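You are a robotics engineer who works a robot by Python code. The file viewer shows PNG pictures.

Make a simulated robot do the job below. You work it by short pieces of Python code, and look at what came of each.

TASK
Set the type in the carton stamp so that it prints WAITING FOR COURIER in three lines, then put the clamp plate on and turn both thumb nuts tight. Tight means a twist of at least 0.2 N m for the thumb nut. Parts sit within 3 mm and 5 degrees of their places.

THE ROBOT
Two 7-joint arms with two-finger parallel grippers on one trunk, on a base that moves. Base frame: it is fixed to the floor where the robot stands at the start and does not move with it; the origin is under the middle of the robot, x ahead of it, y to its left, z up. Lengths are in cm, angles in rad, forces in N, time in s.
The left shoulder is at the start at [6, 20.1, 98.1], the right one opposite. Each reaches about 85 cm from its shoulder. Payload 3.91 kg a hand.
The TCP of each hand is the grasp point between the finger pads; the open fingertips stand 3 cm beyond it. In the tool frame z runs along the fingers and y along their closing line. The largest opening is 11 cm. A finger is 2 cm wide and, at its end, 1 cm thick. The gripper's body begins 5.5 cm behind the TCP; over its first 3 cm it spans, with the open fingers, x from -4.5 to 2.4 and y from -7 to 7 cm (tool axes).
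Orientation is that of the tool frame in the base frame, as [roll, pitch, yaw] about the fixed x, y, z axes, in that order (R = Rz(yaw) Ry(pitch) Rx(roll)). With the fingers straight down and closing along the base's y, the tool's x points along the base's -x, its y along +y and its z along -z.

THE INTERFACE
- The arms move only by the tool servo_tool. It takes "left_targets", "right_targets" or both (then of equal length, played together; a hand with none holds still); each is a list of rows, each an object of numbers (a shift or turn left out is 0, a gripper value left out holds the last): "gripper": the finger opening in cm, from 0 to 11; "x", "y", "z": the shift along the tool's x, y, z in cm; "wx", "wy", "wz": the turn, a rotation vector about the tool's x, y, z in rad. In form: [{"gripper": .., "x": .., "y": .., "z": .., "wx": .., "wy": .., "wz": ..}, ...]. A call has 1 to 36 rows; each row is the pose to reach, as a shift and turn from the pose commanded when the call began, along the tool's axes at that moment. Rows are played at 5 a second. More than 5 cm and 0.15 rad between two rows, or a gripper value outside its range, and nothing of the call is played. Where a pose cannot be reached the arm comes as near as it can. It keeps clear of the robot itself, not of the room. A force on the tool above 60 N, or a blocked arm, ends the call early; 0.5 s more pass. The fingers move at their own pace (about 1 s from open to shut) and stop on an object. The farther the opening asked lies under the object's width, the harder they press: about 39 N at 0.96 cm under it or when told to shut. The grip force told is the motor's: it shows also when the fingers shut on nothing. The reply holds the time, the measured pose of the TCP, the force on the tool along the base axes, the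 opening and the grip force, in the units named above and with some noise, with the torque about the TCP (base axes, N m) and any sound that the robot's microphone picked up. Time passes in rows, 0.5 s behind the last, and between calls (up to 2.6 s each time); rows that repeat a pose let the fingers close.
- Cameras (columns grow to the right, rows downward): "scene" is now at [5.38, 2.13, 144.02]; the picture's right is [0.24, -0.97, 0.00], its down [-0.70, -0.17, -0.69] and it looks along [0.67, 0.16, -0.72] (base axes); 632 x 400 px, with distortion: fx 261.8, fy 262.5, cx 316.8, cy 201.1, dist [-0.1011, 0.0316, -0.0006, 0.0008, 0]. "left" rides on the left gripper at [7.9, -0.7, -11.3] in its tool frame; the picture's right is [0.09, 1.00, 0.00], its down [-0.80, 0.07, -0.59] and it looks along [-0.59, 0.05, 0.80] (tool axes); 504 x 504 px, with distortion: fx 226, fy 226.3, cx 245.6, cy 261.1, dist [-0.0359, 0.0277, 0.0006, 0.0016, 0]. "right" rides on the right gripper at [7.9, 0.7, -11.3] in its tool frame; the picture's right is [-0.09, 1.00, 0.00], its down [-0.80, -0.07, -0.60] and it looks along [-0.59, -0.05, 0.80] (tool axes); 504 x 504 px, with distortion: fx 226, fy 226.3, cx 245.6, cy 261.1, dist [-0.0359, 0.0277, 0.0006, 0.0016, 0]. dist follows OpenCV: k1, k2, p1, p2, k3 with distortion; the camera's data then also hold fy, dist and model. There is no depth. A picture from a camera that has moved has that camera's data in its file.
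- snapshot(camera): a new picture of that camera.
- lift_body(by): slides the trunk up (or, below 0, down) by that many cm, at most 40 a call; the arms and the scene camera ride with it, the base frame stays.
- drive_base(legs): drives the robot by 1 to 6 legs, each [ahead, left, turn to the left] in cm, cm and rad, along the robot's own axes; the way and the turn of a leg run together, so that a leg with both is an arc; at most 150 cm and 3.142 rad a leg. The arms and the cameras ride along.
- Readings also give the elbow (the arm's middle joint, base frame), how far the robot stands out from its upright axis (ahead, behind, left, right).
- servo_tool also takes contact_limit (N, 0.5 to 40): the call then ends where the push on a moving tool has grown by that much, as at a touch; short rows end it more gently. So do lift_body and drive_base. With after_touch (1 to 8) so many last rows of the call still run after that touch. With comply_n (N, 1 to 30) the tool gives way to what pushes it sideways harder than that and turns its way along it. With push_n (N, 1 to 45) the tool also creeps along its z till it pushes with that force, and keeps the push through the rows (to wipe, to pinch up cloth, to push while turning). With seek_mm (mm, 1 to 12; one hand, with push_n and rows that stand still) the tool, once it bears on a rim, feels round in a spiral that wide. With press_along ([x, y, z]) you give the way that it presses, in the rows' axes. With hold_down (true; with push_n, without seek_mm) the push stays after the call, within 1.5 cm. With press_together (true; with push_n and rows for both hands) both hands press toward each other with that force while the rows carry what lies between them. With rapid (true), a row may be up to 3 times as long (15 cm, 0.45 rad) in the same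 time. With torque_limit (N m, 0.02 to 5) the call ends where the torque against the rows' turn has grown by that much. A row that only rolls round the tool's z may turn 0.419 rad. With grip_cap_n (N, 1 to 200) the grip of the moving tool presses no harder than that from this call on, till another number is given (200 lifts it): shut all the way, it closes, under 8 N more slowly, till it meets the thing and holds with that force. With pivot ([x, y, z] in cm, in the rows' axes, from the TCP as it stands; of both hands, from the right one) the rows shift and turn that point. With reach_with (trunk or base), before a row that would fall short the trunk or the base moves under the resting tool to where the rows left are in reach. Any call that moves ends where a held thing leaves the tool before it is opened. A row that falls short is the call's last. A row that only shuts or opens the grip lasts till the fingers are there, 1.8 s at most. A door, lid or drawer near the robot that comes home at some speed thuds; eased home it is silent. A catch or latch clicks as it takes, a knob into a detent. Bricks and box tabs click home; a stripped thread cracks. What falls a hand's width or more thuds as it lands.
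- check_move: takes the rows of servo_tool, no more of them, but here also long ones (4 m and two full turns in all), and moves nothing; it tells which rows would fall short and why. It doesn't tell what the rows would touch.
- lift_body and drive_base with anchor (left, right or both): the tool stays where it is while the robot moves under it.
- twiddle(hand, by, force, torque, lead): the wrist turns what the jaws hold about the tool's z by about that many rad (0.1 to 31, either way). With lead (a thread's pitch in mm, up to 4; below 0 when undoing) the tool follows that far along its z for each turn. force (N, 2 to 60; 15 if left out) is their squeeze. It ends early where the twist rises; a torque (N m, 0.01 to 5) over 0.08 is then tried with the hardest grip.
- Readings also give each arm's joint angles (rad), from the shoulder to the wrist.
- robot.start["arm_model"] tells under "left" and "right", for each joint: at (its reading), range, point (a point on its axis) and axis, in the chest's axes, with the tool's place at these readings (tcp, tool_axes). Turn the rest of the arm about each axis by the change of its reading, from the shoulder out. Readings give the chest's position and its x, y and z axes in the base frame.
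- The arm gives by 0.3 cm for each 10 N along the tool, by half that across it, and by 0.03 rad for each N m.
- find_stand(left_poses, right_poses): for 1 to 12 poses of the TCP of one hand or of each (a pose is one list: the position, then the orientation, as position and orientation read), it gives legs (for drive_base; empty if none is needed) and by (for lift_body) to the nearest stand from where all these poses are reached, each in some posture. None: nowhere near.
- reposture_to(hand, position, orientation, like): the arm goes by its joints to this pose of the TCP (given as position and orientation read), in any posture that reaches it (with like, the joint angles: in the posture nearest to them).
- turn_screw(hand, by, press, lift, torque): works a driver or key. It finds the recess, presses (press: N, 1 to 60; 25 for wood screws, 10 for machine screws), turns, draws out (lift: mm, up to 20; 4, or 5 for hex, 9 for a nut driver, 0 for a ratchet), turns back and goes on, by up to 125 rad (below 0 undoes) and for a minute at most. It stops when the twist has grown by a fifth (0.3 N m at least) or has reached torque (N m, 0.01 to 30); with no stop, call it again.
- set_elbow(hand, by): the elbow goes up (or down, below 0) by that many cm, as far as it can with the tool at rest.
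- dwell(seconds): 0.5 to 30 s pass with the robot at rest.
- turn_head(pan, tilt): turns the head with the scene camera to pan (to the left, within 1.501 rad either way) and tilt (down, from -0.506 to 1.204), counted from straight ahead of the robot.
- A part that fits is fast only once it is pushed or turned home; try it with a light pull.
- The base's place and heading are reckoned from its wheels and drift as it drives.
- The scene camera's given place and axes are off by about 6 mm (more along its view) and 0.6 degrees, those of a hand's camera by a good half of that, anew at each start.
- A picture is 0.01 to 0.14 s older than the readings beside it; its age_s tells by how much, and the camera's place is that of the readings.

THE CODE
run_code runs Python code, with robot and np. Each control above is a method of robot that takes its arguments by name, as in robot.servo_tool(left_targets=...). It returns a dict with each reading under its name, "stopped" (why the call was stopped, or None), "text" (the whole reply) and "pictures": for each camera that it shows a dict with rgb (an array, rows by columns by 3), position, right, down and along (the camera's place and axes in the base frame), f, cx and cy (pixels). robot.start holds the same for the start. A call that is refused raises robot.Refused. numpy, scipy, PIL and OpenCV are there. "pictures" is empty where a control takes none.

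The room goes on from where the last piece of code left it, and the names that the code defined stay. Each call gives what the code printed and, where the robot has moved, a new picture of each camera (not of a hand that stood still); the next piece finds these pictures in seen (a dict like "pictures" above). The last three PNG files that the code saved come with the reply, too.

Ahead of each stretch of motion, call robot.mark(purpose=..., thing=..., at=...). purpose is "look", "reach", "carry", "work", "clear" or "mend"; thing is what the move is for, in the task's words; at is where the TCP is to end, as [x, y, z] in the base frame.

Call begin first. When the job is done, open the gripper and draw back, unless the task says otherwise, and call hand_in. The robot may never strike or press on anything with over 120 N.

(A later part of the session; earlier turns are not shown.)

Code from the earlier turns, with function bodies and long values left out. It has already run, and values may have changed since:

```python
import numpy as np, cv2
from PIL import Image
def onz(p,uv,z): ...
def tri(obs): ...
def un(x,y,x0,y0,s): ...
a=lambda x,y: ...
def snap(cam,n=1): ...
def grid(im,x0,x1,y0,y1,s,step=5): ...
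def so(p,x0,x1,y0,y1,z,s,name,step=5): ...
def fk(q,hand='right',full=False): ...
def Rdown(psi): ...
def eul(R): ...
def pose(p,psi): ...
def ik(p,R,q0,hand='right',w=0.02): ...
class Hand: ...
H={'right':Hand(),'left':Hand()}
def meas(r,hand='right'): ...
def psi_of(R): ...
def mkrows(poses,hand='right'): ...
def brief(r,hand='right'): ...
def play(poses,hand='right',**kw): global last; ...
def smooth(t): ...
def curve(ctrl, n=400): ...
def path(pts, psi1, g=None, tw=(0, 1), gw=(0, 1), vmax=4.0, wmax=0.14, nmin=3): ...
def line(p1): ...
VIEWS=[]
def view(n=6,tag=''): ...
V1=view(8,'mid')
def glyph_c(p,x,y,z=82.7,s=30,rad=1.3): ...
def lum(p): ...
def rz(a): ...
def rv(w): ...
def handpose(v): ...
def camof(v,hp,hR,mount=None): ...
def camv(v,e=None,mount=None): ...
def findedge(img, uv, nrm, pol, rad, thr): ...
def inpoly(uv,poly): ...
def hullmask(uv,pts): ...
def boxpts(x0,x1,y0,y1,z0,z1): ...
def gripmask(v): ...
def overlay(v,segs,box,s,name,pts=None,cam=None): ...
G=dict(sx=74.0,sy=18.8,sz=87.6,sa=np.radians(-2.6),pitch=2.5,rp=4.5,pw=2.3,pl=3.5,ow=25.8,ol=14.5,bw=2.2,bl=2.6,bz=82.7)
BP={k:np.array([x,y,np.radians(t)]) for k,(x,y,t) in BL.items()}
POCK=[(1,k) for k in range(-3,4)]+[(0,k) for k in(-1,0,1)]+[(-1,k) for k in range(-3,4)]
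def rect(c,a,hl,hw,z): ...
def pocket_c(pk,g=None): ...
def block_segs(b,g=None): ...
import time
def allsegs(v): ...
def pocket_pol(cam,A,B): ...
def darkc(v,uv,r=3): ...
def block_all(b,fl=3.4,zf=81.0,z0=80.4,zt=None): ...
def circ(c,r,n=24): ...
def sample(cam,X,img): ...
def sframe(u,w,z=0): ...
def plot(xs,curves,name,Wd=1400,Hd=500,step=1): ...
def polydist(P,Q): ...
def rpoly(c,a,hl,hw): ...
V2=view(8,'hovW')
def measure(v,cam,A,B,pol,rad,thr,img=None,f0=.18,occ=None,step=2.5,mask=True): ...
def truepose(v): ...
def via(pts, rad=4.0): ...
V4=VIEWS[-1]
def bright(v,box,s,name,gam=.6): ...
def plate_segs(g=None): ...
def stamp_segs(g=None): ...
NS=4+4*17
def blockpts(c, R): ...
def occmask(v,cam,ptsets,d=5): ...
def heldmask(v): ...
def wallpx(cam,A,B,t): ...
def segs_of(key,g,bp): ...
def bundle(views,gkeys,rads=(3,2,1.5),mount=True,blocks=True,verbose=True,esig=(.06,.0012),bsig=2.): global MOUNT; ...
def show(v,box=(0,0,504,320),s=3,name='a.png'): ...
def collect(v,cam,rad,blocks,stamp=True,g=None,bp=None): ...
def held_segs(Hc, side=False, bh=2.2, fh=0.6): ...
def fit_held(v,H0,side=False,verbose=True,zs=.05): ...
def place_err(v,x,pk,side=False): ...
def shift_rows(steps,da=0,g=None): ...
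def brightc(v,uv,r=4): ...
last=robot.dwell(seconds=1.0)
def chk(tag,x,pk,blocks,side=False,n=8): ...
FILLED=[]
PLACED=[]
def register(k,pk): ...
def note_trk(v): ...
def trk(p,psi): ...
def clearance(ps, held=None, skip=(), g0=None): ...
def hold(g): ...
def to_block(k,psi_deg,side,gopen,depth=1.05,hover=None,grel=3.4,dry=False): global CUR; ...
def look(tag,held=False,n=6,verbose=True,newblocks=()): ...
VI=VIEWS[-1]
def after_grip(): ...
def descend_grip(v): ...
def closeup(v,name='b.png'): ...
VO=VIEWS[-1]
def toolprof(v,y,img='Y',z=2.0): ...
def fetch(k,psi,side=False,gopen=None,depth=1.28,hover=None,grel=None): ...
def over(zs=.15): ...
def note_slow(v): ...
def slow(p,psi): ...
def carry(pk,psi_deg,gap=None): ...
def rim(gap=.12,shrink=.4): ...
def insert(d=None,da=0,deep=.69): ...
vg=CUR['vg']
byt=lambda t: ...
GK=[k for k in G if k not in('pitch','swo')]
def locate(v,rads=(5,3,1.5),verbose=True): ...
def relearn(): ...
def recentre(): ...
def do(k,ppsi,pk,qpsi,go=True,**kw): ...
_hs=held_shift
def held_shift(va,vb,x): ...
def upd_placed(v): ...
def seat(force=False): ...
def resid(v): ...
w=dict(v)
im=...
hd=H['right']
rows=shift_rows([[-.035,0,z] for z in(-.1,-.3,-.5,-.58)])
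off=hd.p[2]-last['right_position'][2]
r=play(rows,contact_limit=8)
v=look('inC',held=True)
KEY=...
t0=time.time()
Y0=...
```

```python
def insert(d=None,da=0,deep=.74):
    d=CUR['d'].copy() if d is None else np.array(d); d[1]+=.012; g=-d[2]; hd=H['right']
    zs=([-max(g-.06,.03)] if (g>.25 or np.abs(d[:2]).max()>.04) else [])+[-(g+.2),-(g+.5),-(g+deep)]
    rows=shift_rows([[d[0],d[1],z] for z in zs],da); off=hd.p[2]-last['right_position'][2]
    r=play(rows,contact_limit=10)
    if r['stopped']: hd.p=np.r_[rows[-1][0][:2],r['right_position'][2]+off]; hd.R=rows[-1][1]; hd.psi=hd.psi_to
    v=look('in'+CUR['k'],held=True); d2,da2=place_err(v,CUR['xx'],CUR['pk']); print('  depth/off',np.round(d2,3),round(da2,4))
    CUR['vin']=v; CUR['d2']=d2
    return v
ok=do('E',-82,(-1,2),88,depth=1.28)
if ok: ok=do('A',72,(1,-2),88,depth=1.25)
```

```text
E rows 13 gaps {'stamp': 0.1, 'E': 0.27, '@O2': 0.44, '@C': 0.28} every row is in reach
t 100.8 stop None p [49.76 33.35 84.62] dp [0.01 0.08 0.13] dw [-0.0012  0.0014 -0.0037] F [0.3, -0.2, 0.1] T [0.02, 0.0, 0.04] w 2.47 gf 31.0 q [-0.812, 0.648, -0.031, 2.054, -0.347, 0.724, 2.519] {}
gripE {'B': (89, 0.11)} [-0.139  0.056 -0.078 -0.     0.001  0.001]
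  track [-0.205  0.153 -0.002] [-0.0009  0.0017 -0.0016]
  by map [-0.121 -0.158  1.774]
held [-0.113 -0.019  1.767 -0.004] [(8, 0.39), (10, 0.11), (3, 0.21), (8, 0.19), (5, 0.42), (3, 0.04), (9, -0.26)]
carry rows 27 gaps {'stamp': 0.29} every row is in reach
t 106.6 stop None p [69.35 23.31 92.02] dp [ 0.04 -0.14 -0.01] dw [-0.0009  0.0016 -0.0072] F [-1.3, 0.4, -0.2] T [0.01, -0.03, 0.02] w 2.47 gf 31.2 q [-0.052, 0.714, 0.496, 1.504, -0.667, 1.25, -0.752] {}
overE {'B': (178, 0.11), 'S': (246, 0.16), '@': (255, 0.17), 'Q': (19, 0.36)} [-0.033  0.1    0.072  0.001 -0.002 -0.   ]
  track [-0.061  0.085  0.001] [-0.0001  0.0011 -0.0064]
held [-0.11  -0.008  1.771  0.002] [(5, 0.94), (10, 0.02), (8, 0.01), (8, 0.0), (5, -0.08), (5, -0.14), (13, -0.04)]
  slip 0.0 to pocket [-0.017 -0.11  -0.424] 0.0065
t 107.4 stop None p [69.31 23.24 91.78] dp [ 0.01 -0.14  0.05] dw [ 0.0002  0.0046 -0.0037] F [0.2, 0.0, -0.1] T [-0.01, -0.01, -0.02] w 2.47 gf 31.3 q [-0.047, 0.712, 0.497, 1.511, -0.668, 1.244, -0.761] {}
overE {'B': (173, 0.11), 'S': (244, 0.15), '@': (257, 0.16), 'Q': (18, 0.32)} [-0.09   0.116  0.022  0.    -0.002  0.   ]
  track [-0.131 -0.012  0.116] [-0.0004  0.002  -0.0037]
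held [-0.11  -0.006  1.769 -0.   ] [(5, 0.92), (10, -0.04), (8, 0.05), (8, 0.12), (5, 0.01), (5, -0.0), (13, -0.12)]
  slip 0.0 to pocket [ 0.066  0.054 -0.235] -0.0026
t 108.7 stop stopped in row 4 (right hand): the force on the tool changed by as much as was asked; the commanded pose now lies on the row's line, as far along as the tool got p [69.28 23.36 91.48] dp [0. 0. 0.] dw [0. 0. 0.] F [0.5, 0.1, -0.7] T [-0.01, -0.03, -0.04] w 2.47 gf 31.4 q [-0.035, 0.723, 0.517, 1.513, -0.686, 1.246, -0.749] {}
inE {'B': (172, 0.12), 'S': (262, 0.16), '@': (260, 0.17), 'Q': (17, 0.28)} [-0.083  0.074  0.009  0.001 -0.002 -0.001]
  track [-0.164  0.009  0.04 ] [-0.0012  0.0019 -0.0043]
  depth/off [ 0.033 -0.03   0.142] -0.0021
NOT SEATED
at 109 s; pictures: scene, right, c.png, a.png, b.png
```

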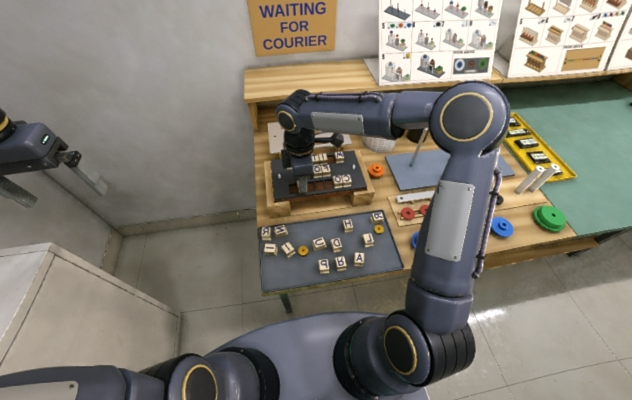

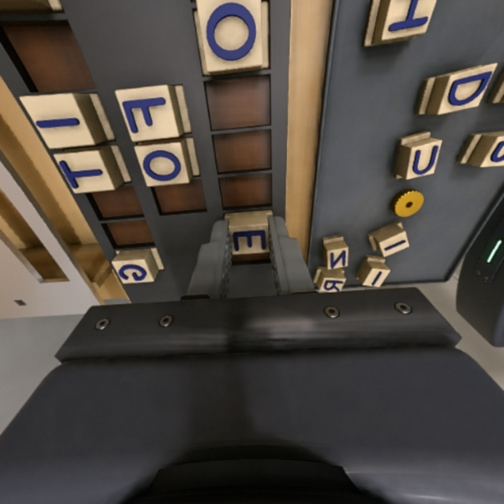

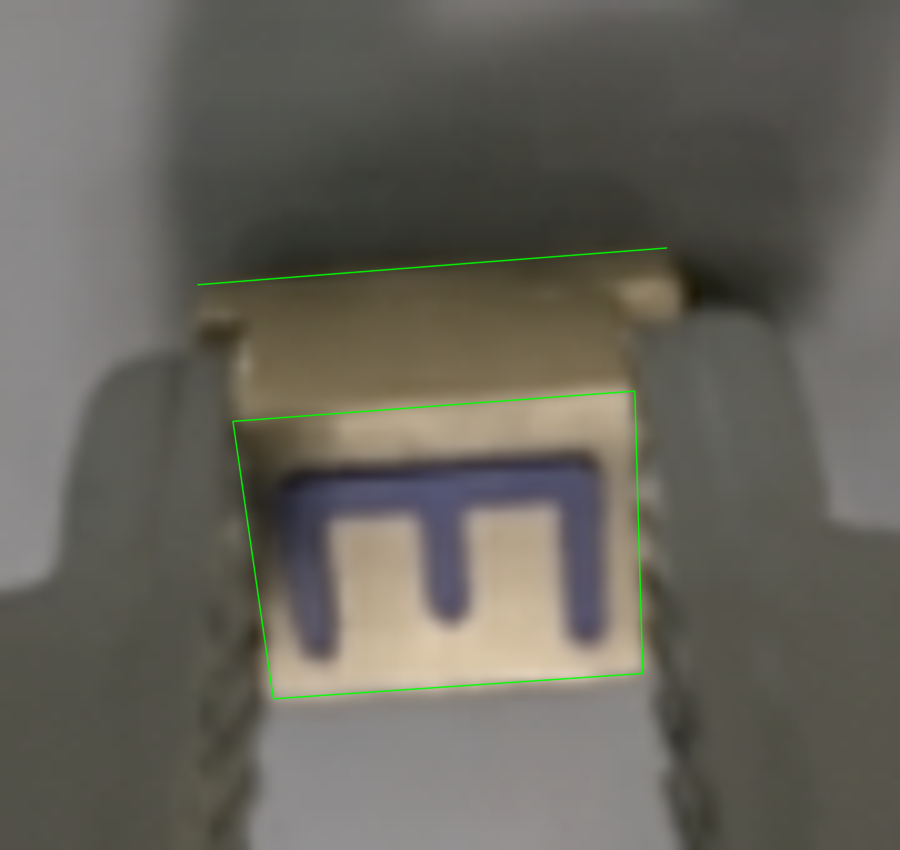

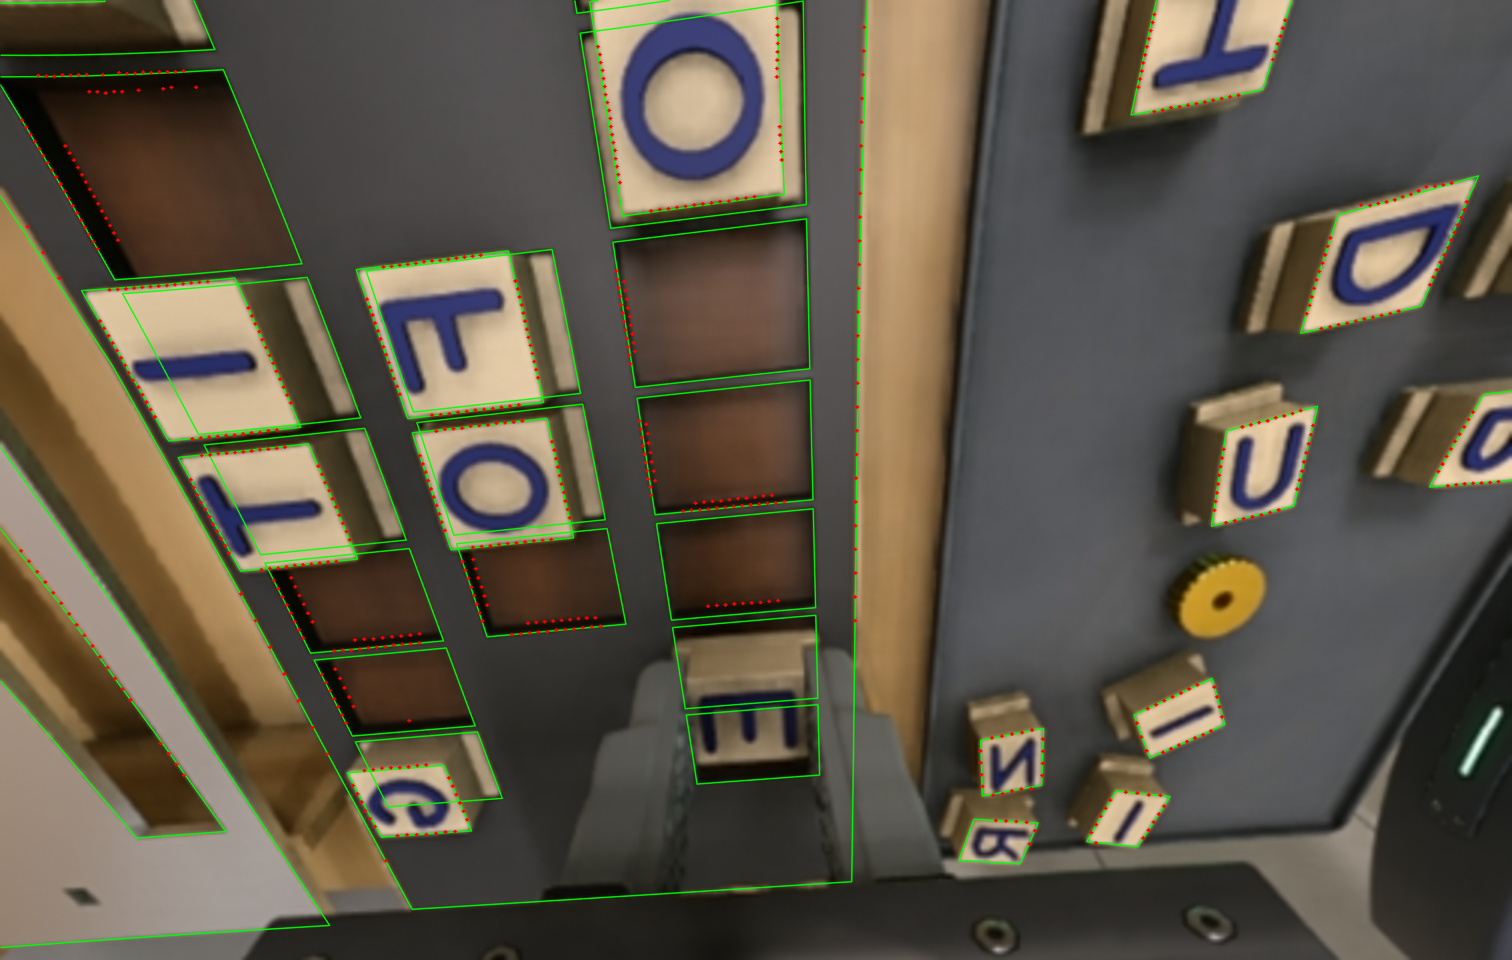

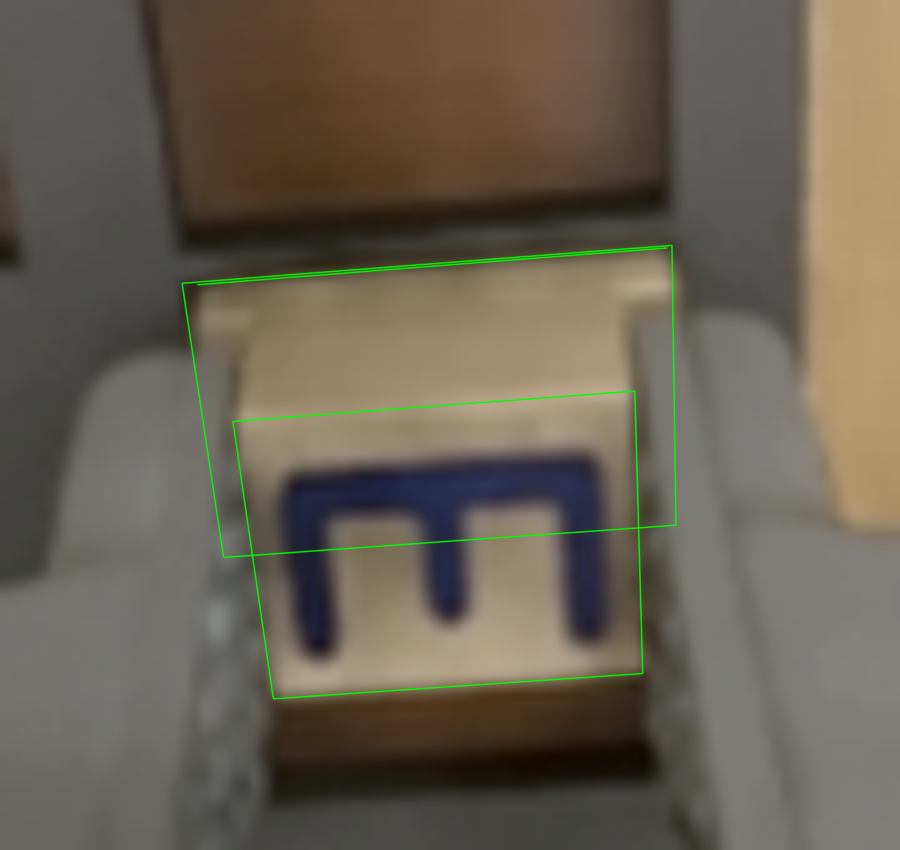

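```python
def press_on():
    hd=H['right']; d=CUR['d2']; rem=.74-d[2]
    rows=shift_rows([[d[0]*.7,d[1]*.7,z] for z in(-.15,-rem*.7,-rem)]); off=hd.p[2]-last['right_position'][2]
    r=play(rows,contact_limit=14)
    if r['stopped']: hd.p=np.r_[rows[-1][0][:2],r['right_position'][2]+off]; hd.R=rows[-1][1]
    v=look('in'+CUR['k'],held=True); CUR['d2'],_=place_err(v,CUR['xx'],CUR['pk']); print('  depth/off',np.round(CUR['d2'],3)); closeup(v)
    ok=CUR['d2'][2]>.57 and last['right_force'][2]<9
    print('SEATED' if ok else 'NOT SEATED')
    if ok: note_slow(v); upd_placed(v); register(CUR['k'],CUR['pk'])
    return ok
def insert(d=None,da=0,deep=.74):
    d=CUR['d'].copy() if d is None else np.array(d); d[1]+=.005; g=-d[2]; hd=H['right']
    zs=([-max(g-.06,.03)] if (g>.25 or np.abs(d[:2]).max()>.04) else [])+[-(g+.2),-(g+.5),-(g+deep)]
    rows=shift_rows([[d[0],d[1],z] for z in zs],da); off=hd.p[2]-last['right_position'][2]
    r=play(rows,contact_limit=17)
    if r['stopped']: hd.p=np.r_[rows[-1][0][:2],r['right_position'][2]+off]; hd.R=rows[-1][1]; hd.psi=hd.psi_to
    v=look('in'+CUR['k'],held=True); d2,da2=place_err(v,CUR['xx'],CUR['pk']); print('  depth/off',np.round(d2,3),round(da2,4))
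    CUR['vin']=v; CUR['d2']=d2
    return v
ok=press_on()
if ok: ok=do('A',72,(1,-2),88,depth=1.25)
```

```text
t 109.7 stop None p [69.29 23.51 90.79] dp [-0.1   0.08 -0.04] dw [ 0.0002  0.0046 -0.0037] F [0.3, -1.1, 1.9] T [-0.04, -0.05, 0.06] w 2.47 gf 30.6 q [-0.033, 0.73, 0.511, 1.52, -0.691, 1.232, -0.744] {}
inE {'B': (164, 0.11), 'S': (277, 0.17), '@': (278, 0.17), 'Q': (15, 0.29)} [-0.056 -0.044  0.11  -0.001 -0.002 -0.   ]
  track [-0.185  0.044  0.1  ] [-0.0017  0.002  -0.0043]
  depth/off [ 0.031 -0.042  0.68 ]
SEATED
  placed {'@I1': [0.01, -0.02, 0.01], '@O1': [-0.04, -0.03, 0.0], '@F': [-0.04, 0.0, 0.01], '@T': [-0.01, -0.02, 0.01], '@G': [-0.01, -0.02, 0.01], '@O2': [0.01, -0.02, 0.01]}
A rows 12 gaps {'stamp': 0.14, 'A': 0.38, '@E': 0.31} every row is in reach
t 113.4 stop None p [48.08 13.04 84.6 ] dp [-0.23  0.14  0.03] dw [ 0.0011  0.0003 -0.0015] F [-0.1, 0.2, 0.4] T [0.06, -0.01, 0.04] w 2.47 gf 31.0 q [0.183, 0.234, 0.429, 2.41, -0.682, 0.73, -0.457] {}
gripA {'B': (89, 0.07)} [-0.146 -0.06  -0.032 -0.     0.     0.   ]
  track [-0.423  0.05   0.038] [ 0.001   0.0012 -0.0006]
  by map [ 0.073 -0.195  1.891]
held [ 0.045 -0.009  1.906 -0.   ] [(10, 0.25), (10, -0.12), (8, -0.39), (8, -0.27), (4, -0.16), (4, -0.1), (13, -0.27)]
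carry rows 14 gaps {'@W': 0.55, '@I1': 0.42} every row is in reach
t 116.5 stop None p [77.96 13.22 93.88] dp [-0.24 -0.03  0.11] dw [-0.0019  0.0027 -0.0048] F [-0.2, 0.5, 0.1] T [0.02, 0.01, 0.0] w 2.47 gf 30.8 q [0.084, 0.794, 0.454, 1.143, -0.668, 1.408, -1.101] {}
overA {'B': (69, 0.17), 'S': (121, 0.13), '@': (121, 0.18), 'Q': (92, 0.1)} [ 0.106 -0.08   0.019  0.    -0.001 -0.002]
  track [-0.075 -0.064  0.117] [-0.0016  0.0005 -0.0055]
held [ 4.400e-02 -1.400e-02  1.918e+00  1.000e-03] [(6, 0.32), (2, -0.37), (6, -0.56), (7, -0.35), (5, -0.14), (5, -0.19), (13, -0.1)]
  slip 0.0 to pocket [-0.013  0.033 -2.134] 0.0041
t 117.8 stop None p [77.99 13.27 91.86] dp [-0.2  -0.    0.11] dw [-0.0018  0.0047 -0.0009] F [-0.9, -0.6, 0.1] T [0.02, 0.0, 0.03] w 2.47 gf 31.3 q [0.094, 0.813, 0.445, 1.175, -0.677, 1.36, -1.096] {}
overA {'B': (56, 0.24), 'S': (116, 0.13), '@': (128, 0.15), 'Q': (88, 0.11)} [ 0.092 -0.02   0.008  0.    -0.002 -0.001]
  track [-0.101  0.013  0.085] [-0.0025  0.0022 -0.0016]
held [ 7.70e-02  4.00e-03  1.91e+00 -1.00e-03] [(10, 0.11), (10, 0.06), (8, -0.25), (7, -0.17), (3, -0.09), (2, -0.18), (7, -0.69)]
  slip 0.0 to pocket [ 0.027 -0.063 -0.088] -0.004
t 119.1 stop None p [78.18 13.17 91.15] dp [-0.04 -0.04  0.23] dw [-0.0008  0.0046 -0.0009] F [0.0, 1.6, 0.9] T [0.05, 0.01, -0.04] w 2.47 gf 31.2 q [0.101, 0.819, 0.442, 1.185, -0.679, 1.342, -1.096] {}
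inA {'B': (45, 0.17), 'S': (106, 0.13), '@': (125, 0.17), 'Q': (85, 0.15)} [ 0.022  0.008 -0.015  0.    -0.003 -0.002]
  track [-0.101 -0.008  0.213] [-0.0009  0.0012 -0.0019]
  depth/off [-0.005  0.01   0.612] -0.0036
SEATED
  placed {'@W': [0.03, -0.02, 0.02], '@O2': [0.02, 0.0, 0.0], '@C': [-0.05, 0.03, -0.01]}
at 119 s; pictures: scene, right, c.png, a.png, b.png
```

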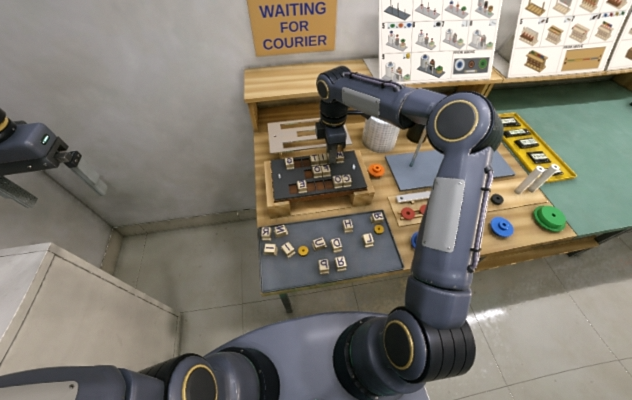

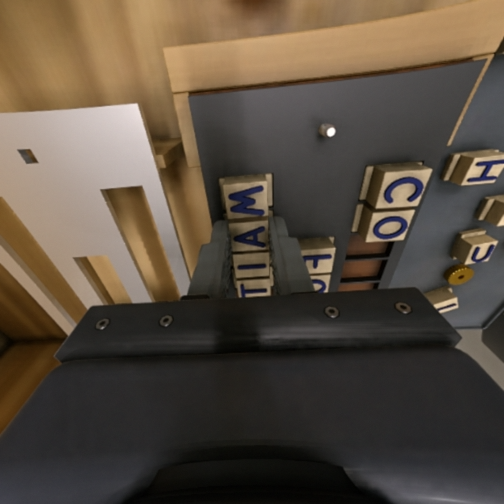

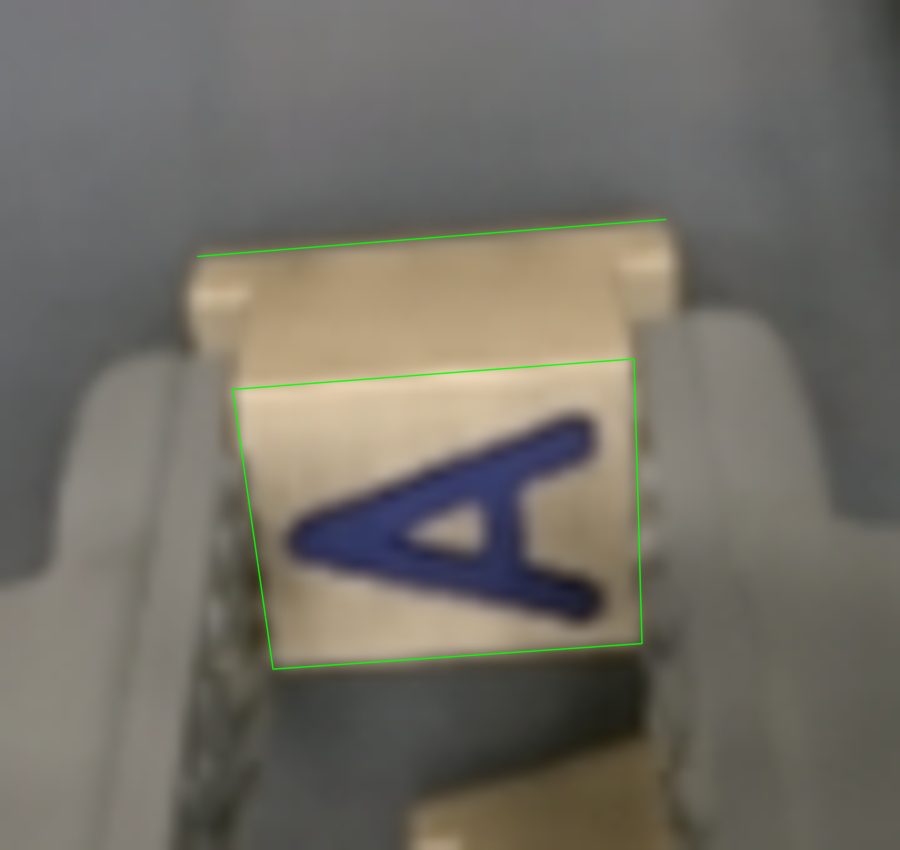

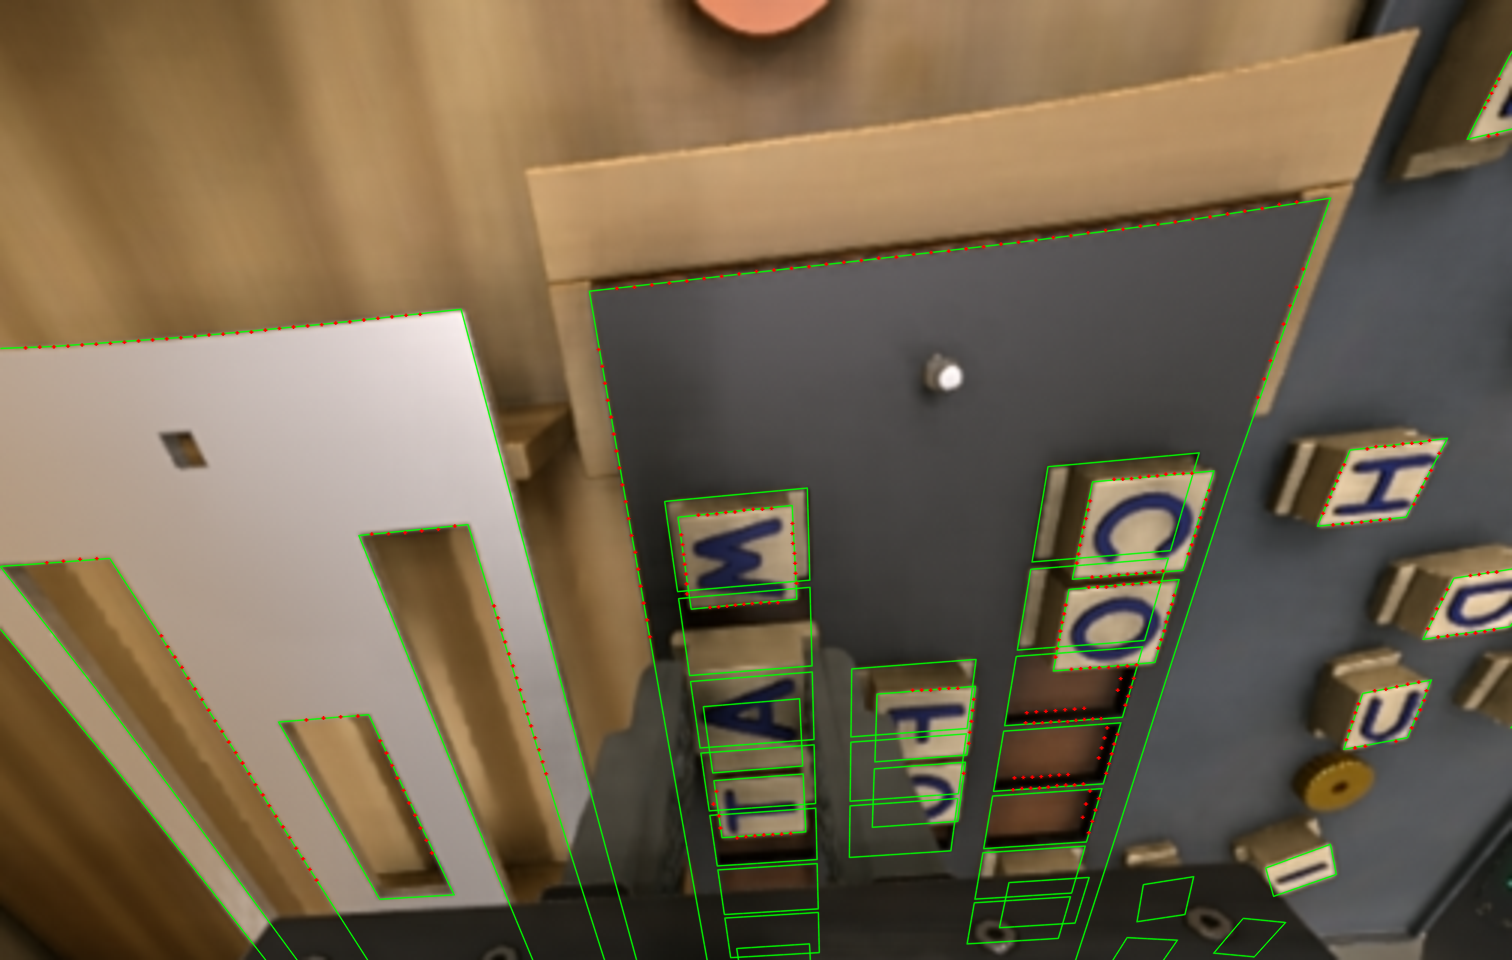

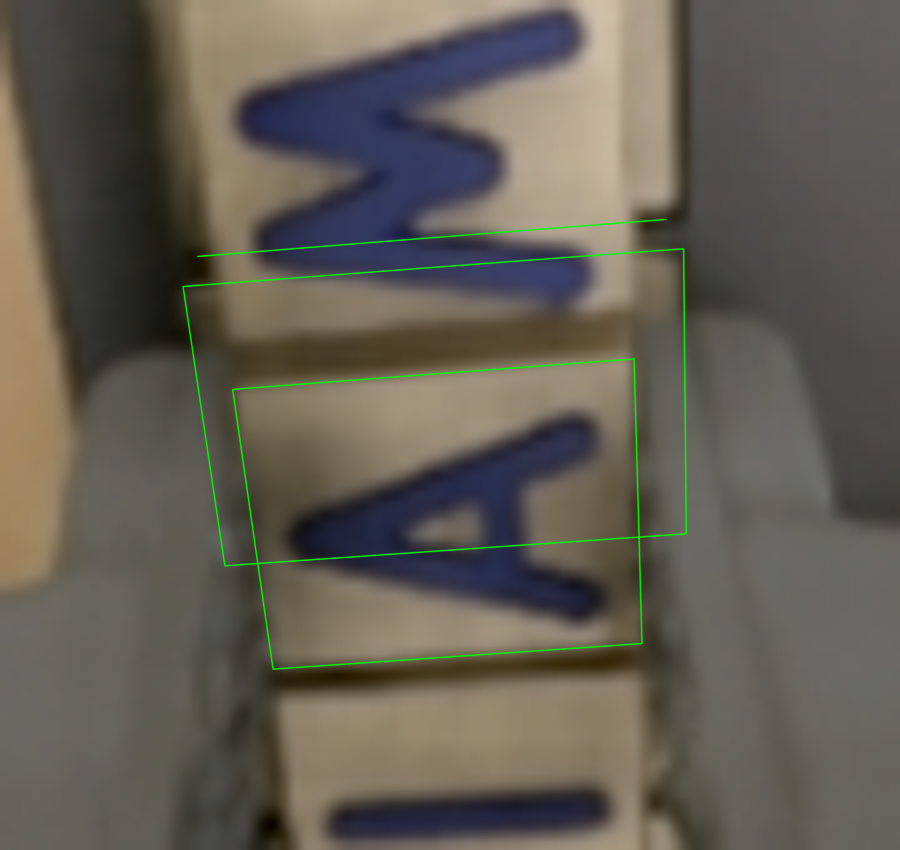

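```python
print(last['right_elbow'])
ok=do('R1',79,(0,1),88,depth=1.33)
if ok: ok=do('I3',116,(1,1),88,depth=1.28,gopen=3.35)
```

```text
[50.33, 0.22, 118.78]
R1 rows 13 gaps {'stamp': 0.23, 'R1': 0.35, '@W': 0.55, '@I1': 0.35, '@F': 0.52, '@A': 0.26} every row is in reach
t 123.0 stop None p [60.36 35.31 84.55] dp [-0.32  0.09  0.08] dw [ 0.0001  0.0006 -0.    ] F [-0.3, 0.2, -0.3] T [0.0, 0.01, -0.01] w 2.47 gf 31.4 q [-0.346, 0.857, 0.412, 1.698, -0.71, 1.004, -0.199] {}
gripR1 {'B': (133, 0.15), 'S': (49, 0.11)} [-0.002  0.098 -0.08  -0.001  0.     0.002]
  track [-0.328  0.202 -0.036] [-0.0014  0.0002  0.0018]
  by map [ 0.182 -0.094  1.721]
held [ 0.166 -0.022  1.737 -0.003] [(10, 0.41), (10, -0.14), (8, -0.11), (8, -0.11), (3, -0.4), (4, -0.24), (13, -0.41)]
carry rows 12 gaps {'@O1': 0.52} every row is in reach
t 126.0 stop None p [73.79 20.82 93.7 ] dp [-0.09 -0.2   0.15] dw [ 0.0021  0.0015 -0.004 ] F [-1.0, -0.2, 0.2] T [0.02, 0.0, 0.02] w 2.47 gf 31.1 q [-0.031, 0.761, 0.471, 1.314, -0.658, 1.34, -0.892] {}
overR1 {'B': (138, 0.21), 'S': (180, 0.11), '@': (347, 0.19), 'Q': (74, 0.23)} [ 0.039  0.075  0.009 -0.003 -0.002 -0.   ]
  track [-0.101 -0.023  0.144] [-0.0008 -0.0005 -0.0046]
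held [ 1.470e-01 -1.600e-02  1.749e+00  1.000e-03] [(1, 0.99), (10, -0.17), (3, -0.4), (5, -0.46), (5, -0.03), (5, 0.07), (13, -0.1)]
  slip 0.0 to pocket [-0.011  0.021 -2.117] 0.0029
t 127.3 stop None p [73.8  20.86 91.66] dp [-0.08 -0.17  0.11] dw [-0.0009  0.0026  0.002 ] F [0.2, -0.7, 0.3] T [0.01, 0.03, 0.01] w 2.47 gf 31.2 q [-0.021, 0.782, 0.461, 1.344, -0.67, 1.293, -0.89] {}
overR1 {'B': (124, 0.24), 'S': (184, 0.12), '@': (355, 0.22), 'Q': (61, 0.36)} [-0.013  0.106 -0.014 -0.002 -0.002  0.   ]
  track [-0.13  -0.024  0.087] [-0.0022  0.001   0.0018]
held [ 0.184 -0.011  1.738  0.004] [(10, 0.2), (10, 0.21), (3, -0.13), (6, -0.43), (4, -0.24), (3, 0.02), (5, -0.27)]
  slip 0.0 to pocket [ 0.03   0.014 -0.063] -0.0064
t 128.2 stop None p [73.79 20.94 90.9 ] dp [-0.12 -0.11  0.15] dw [-0.0009  0.0016  0.002 ] F [-0.4, 0.0, 0.6] T [-0.02, 0.01, -0.02] w 2.47 gf 30.9 q [-0.009, 0.796, 0.476, 1.351, -0.691, 1.285, -0.876] {}
inR1 {'B': (95, 0.25), 'S': (173, 0.14), '@': (373, 0.22), 'Q': (55, 0.17)} [ 0.043  0.061 -0.002 -0.003 -0.002 -0.001]
  track [-0.082 -0.004  0.146] [-0.0027  0.0003  0.0009]
  depth/off [-0.051 -0.024  0.681] -0.0054
SEATED
  placed {'@W': [0.02, -0.02, 0.01], '@I1': [0.02, -0.02, 0.0], '@F': [-0.04, 0.0, 0.01], '@T': [-0.01, -0.01, 0.0], '@O2': [0.03, -0.02, 0.0], '@C': [-0.02, 0.0, -0.0], '@A': [0.02, -0.02, 0.0]}
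I3 rows 11 gaps {'stamp': 0.06, 'I3': 0.28, '@E': 0.42, '@R1': 0.25, 'n1': 0.5} every row is in reach
Traceback (most recent call last):
  File "code59", line 4, in <module>
    if ok: ok=do('I3',116,(1,1),88,depth=1.28,gopen=3.35)
              ~~^^^^^^^^^^^^^^^^^^^^^^^^^^^^^^^^^^^^^^^^^
  File "code47", line 3, in do
    v=fetch(k,ppsi,**kw); closeup(v,'c.png'); w=last['right_grip_width']
  File "code39", line 10, in fetch
    assert min(list(gaps.values())+[1])>.08,gaps
           ^^^^^^^^^^^^^^^^^^^^^^^^^^^^^^^^
AssertionError: {'stamp': 0.06, 'I3': 0.28, '@E': 0.42, '@R1': 0.25, 'n1': 0.5}
at 128 s; pictures: scene, right, c.png, a.png, b.png
```

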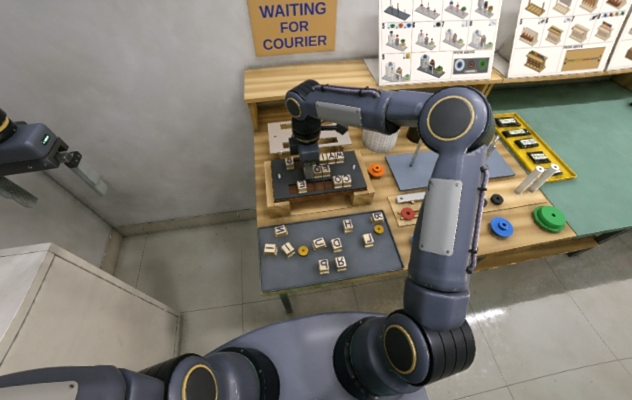

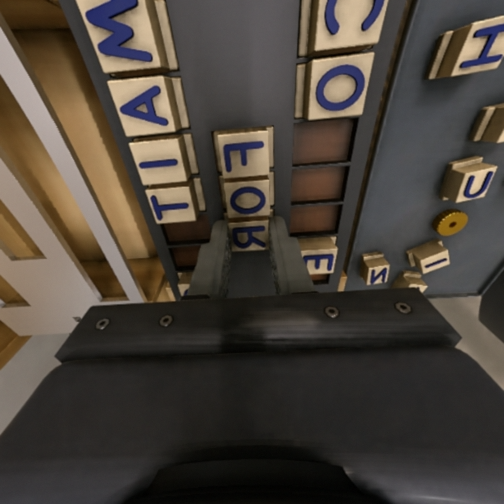

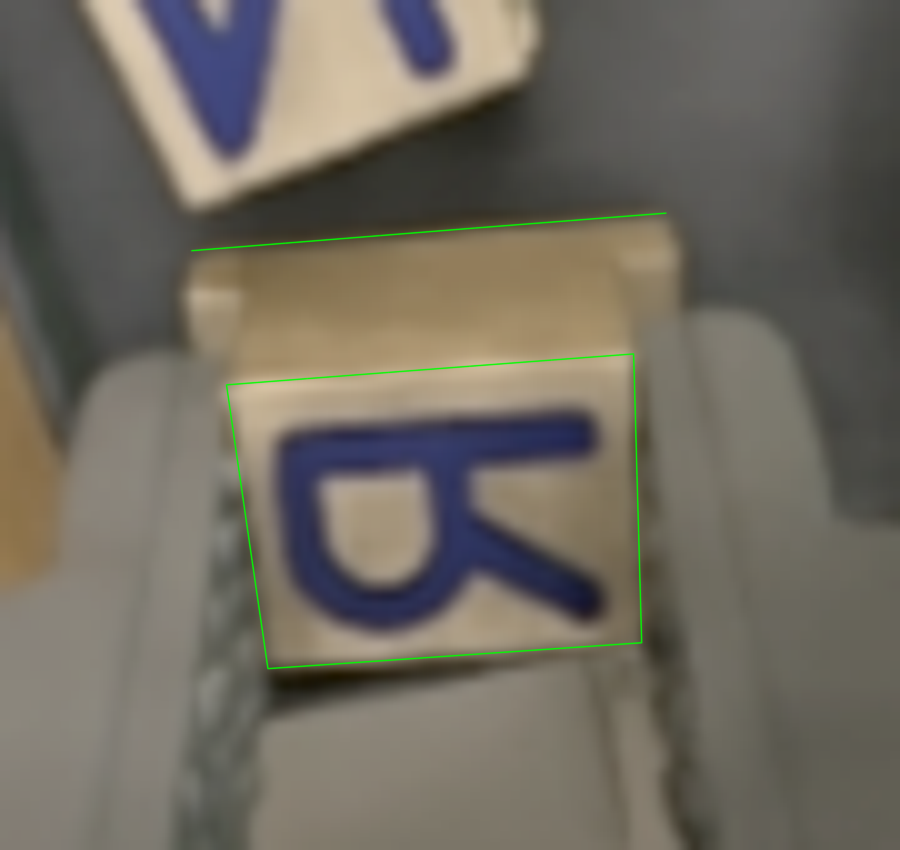

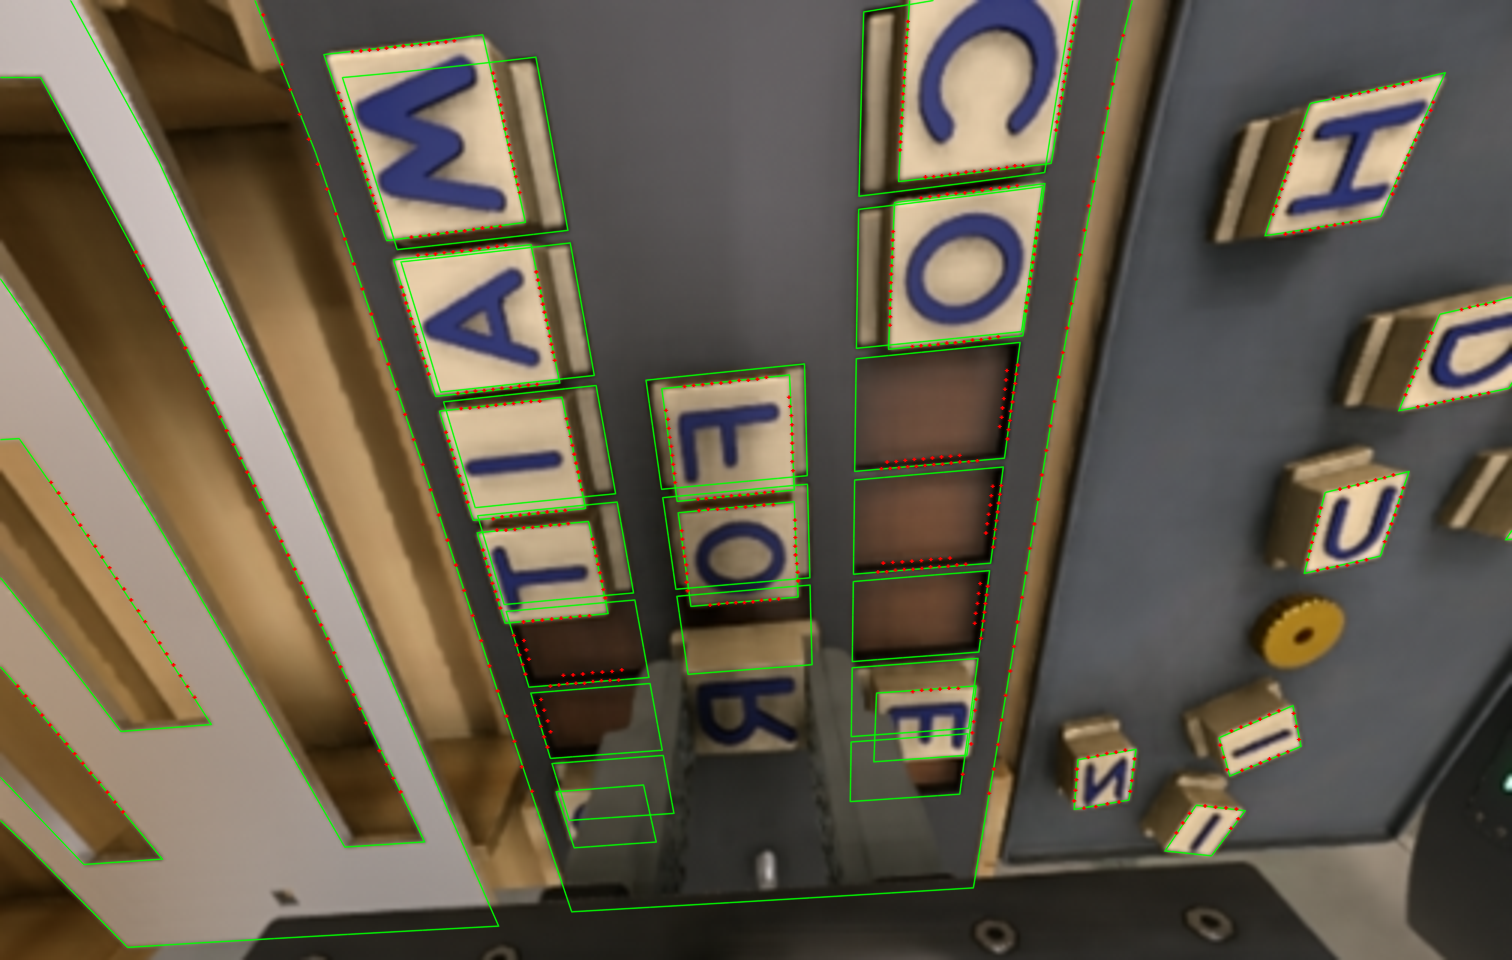

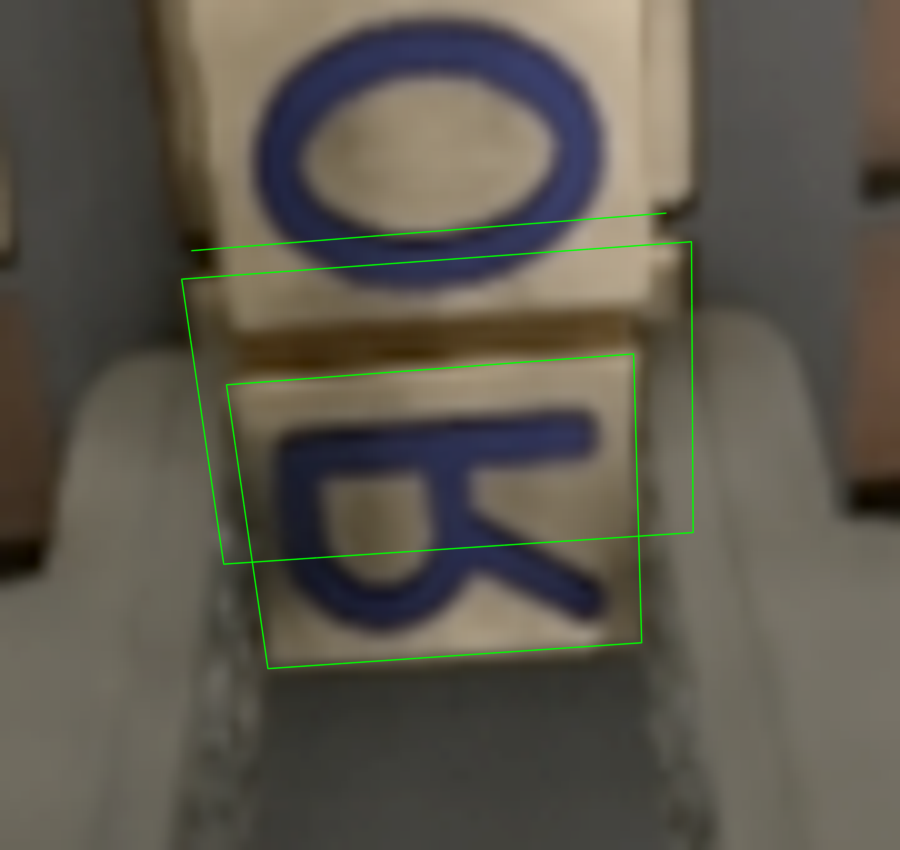

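```python
v=VIEWS[-1]; xx=np.array([.166,-.02,1.737,0])
w=dict(v); w['blocks']=[k for k in v['blocks'] if k[0]=='@']; w['plate']=False; locate(w); print(place_err(w,xx,(0,1)))
w=dict(v); w['blocks']=[k for k in v['blocks'] if k[0]!='@']; w['stamp']=False; locate(w); print(place_err(w,xx,(0,1)))
def fetch(k,psi,side=False,gopen=None,depth=1.28,hover=None,grel=3.4):
    gopen=gopen or (3.1 if side else 3.5)
    ps=to_block(k,psi,side,gopen,depth,hover,grel)
    g_old=H['right'].g; H['right'].g=grel; gaps=clearance(ps); H['right'].g=g_old
    assert gaps.pop('stamp',1)>-.05 and min(list(gaps.values())+[1])>.08,gaps
    robot.mark(purpose='reach',thing='type '+k[0],at=[float(x) for x in CUR['tgt']])
    if hover:
        r=play(ps); v=look('hov'+k); note_trk(v); bundle([v],[],rads=(1.5,),mount=False,blocks=[k],verbose=False,esig=(.1,.0015)); return descend_grip(v)
    r=play(ps+[(ps[-1][0],ps[-1][1],1.3 if side else 1.7)]); return after_grip()
ok=do('I3',116,(1,1),88,depth=1.28,gopen=3.35)
```

```text
inR1 {'S': (173, 0.14), '@': (373, 0.08)} [ 0.053  0.047  0.002 -0.001  0.    -0.   ]
(array([-0.05212654, -0.01738957,  0.6779575 ]), np.float64(-0.0058472917340519626))
inR1 {'B': (95, 0.08), 'Q': (54, 0.15)} [ 0.072  0.035  0.005 -0.    -0.    -0.   ]
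(array([-0.07359448, -0.00860228,  0.67521789]), np.float64(-0.0062154436820709424))
I3 rows 11 gaps {'stamp': 0.06, 'I3': 0.28, '@E': 0.42, '@R1': 0.25, 'n1': 0.5} every row is in reach
t 131.7 stop None p [54.76 29.92 84.54] dp [-0.03 -0.21  0.03] dw [-0.0034  0.0023 -0.0004] F [0.3, -0.4, 0.1] T [-0.01, -0.02, 0.01] w 2.47 gf 31.5 q [-0.176, 0.719, 0.569, 1.99, -0.815, 0.956, -0.728] {}
gripI3 {'B': (192, 0.18)} [-0.175  0.112 -0.064  0.002 -0.001 -0.   ]
  track [-0.226 -0.046  0.031] [-0.0015  0.0011 -0.0011]
  by map [-0.102  0.014  1.826]
held [-1.260e-01 -5.000e-03  1.837e+00  1.000e-03] [(10, 0.6), (10, -0.06), (8, -0.1), (5, -0.22), (4, -0.13), (4, -0.09), (13, -0.46)]
carry rows 13 gaps {'@T': 0.32, 'n1': 0.55} every row is in reach
t 134.8 stop None p [78.39 20.57 93.73] dp [-0.12  0.03  0.09] dw [ 0.0011  0.0025 -0.0058] F [-0.2, -0.1, -0.2] T [-0.02, -0.02, 0.01] w 2.47 gf 31.0 q [-0.045, 0.883, 0.471, 1.082, -0.689, 1.429, -0.972] {}
overI3 {'B': (44, 0.1), 'S': (133, 0.09), '@': (395, 0.14), 'Q': (93, 0.15)} [ 0.059  0.004  0.038 -0.001 -0.002  0.   ]
  track [-0.052  0.054  0.06 ] [-0.0004  0.0001 -0.0045]
held [-1.330e-01 -1.200e-02  1.845e+00  1.000e-03] [(3, 0.88), (10, -0.06), (6, -0.56), (5, -0.63), (5, 0.13), (5, 0.03), (13, -0.21)]
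  slip 0.0 to pocket [-0.049 -0.061 -2.024] 0.0041
t 136.3 stop None p [78.33 20.36 91.94] dp [-0.15 -0.15  0.2 ] dw [0.0011 0.0016 0.0001] F [0.0, -0.7, -0.3] T [-0.04, -0.01, -0.01] w 2.47 gf 31.3 q [-0.031, 0.895, 0.463, 1.115, -0.696, 1.388, -0.972] {}
overI3 {'B': (22, 0.16), 'S': (136, 0.09), '@': (405, 0.15), 'Q': (91, 0.13)} [ 0.069  0.059 -0.034 -0.001 -0.001 -0.001]
  track [-0.101 -0.01   0.151] [-0.0007  0.0011  0.0002]
held [-1.120e-01 -1.100e-02  1.838e+00 -1.000e-03] [(8, 0.4), (10, 0.24), (5, -0.55), (5, -0.5), (3, -0.1), (4, -0.01), (1, -0.79)]
  slip 0.0 to pocket [ 0.035  0.04  -0.211] -0.0048
t 137.3 stop None p [78.51 20.42 91.01] dp [-0.01 -0.13  0.22] dw [-0.0009  0.0036  0.0001] F [0.5, -0.7, 1.4] T [-0.05, 0.0, 0.01] w 2.47 gf 30.4 q [-0.03, 0.906, 0.457, 1.124, -0.702, 1.368, -0.969] {}
inI3 {'B': (17, 0.17), 'S': (134, 0.11), '@': (413, 0.16), 'Q': (92, 0.27)} [ 0.024  0.053 -0.007 -0.001 -0.001 -0.001]
  track [-0.078 -0.013  0.219] [-0.0019  0.0019 -0.0001]
  depth/off [-0.019  0.003  0.672] -0.0045
SEATED
  placed {'@W': [0.01, -0.02, 0.01], '@I1': [0.03, -0.02, 0.0], '@O1': [-0.03, -0.02, -0.0], '@F': [-0.03, 0.01, 0.01], '@O2': [0.02, -0.01, 0.0], '@E': [-0.05, 0.04, 0.01], '@A': [0.03, -0.03, -0.0], '@R1': [0.03, 0.03, 0.01]}
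at 137 s; pictures: scene, right, c.png, a.png, b.png
```

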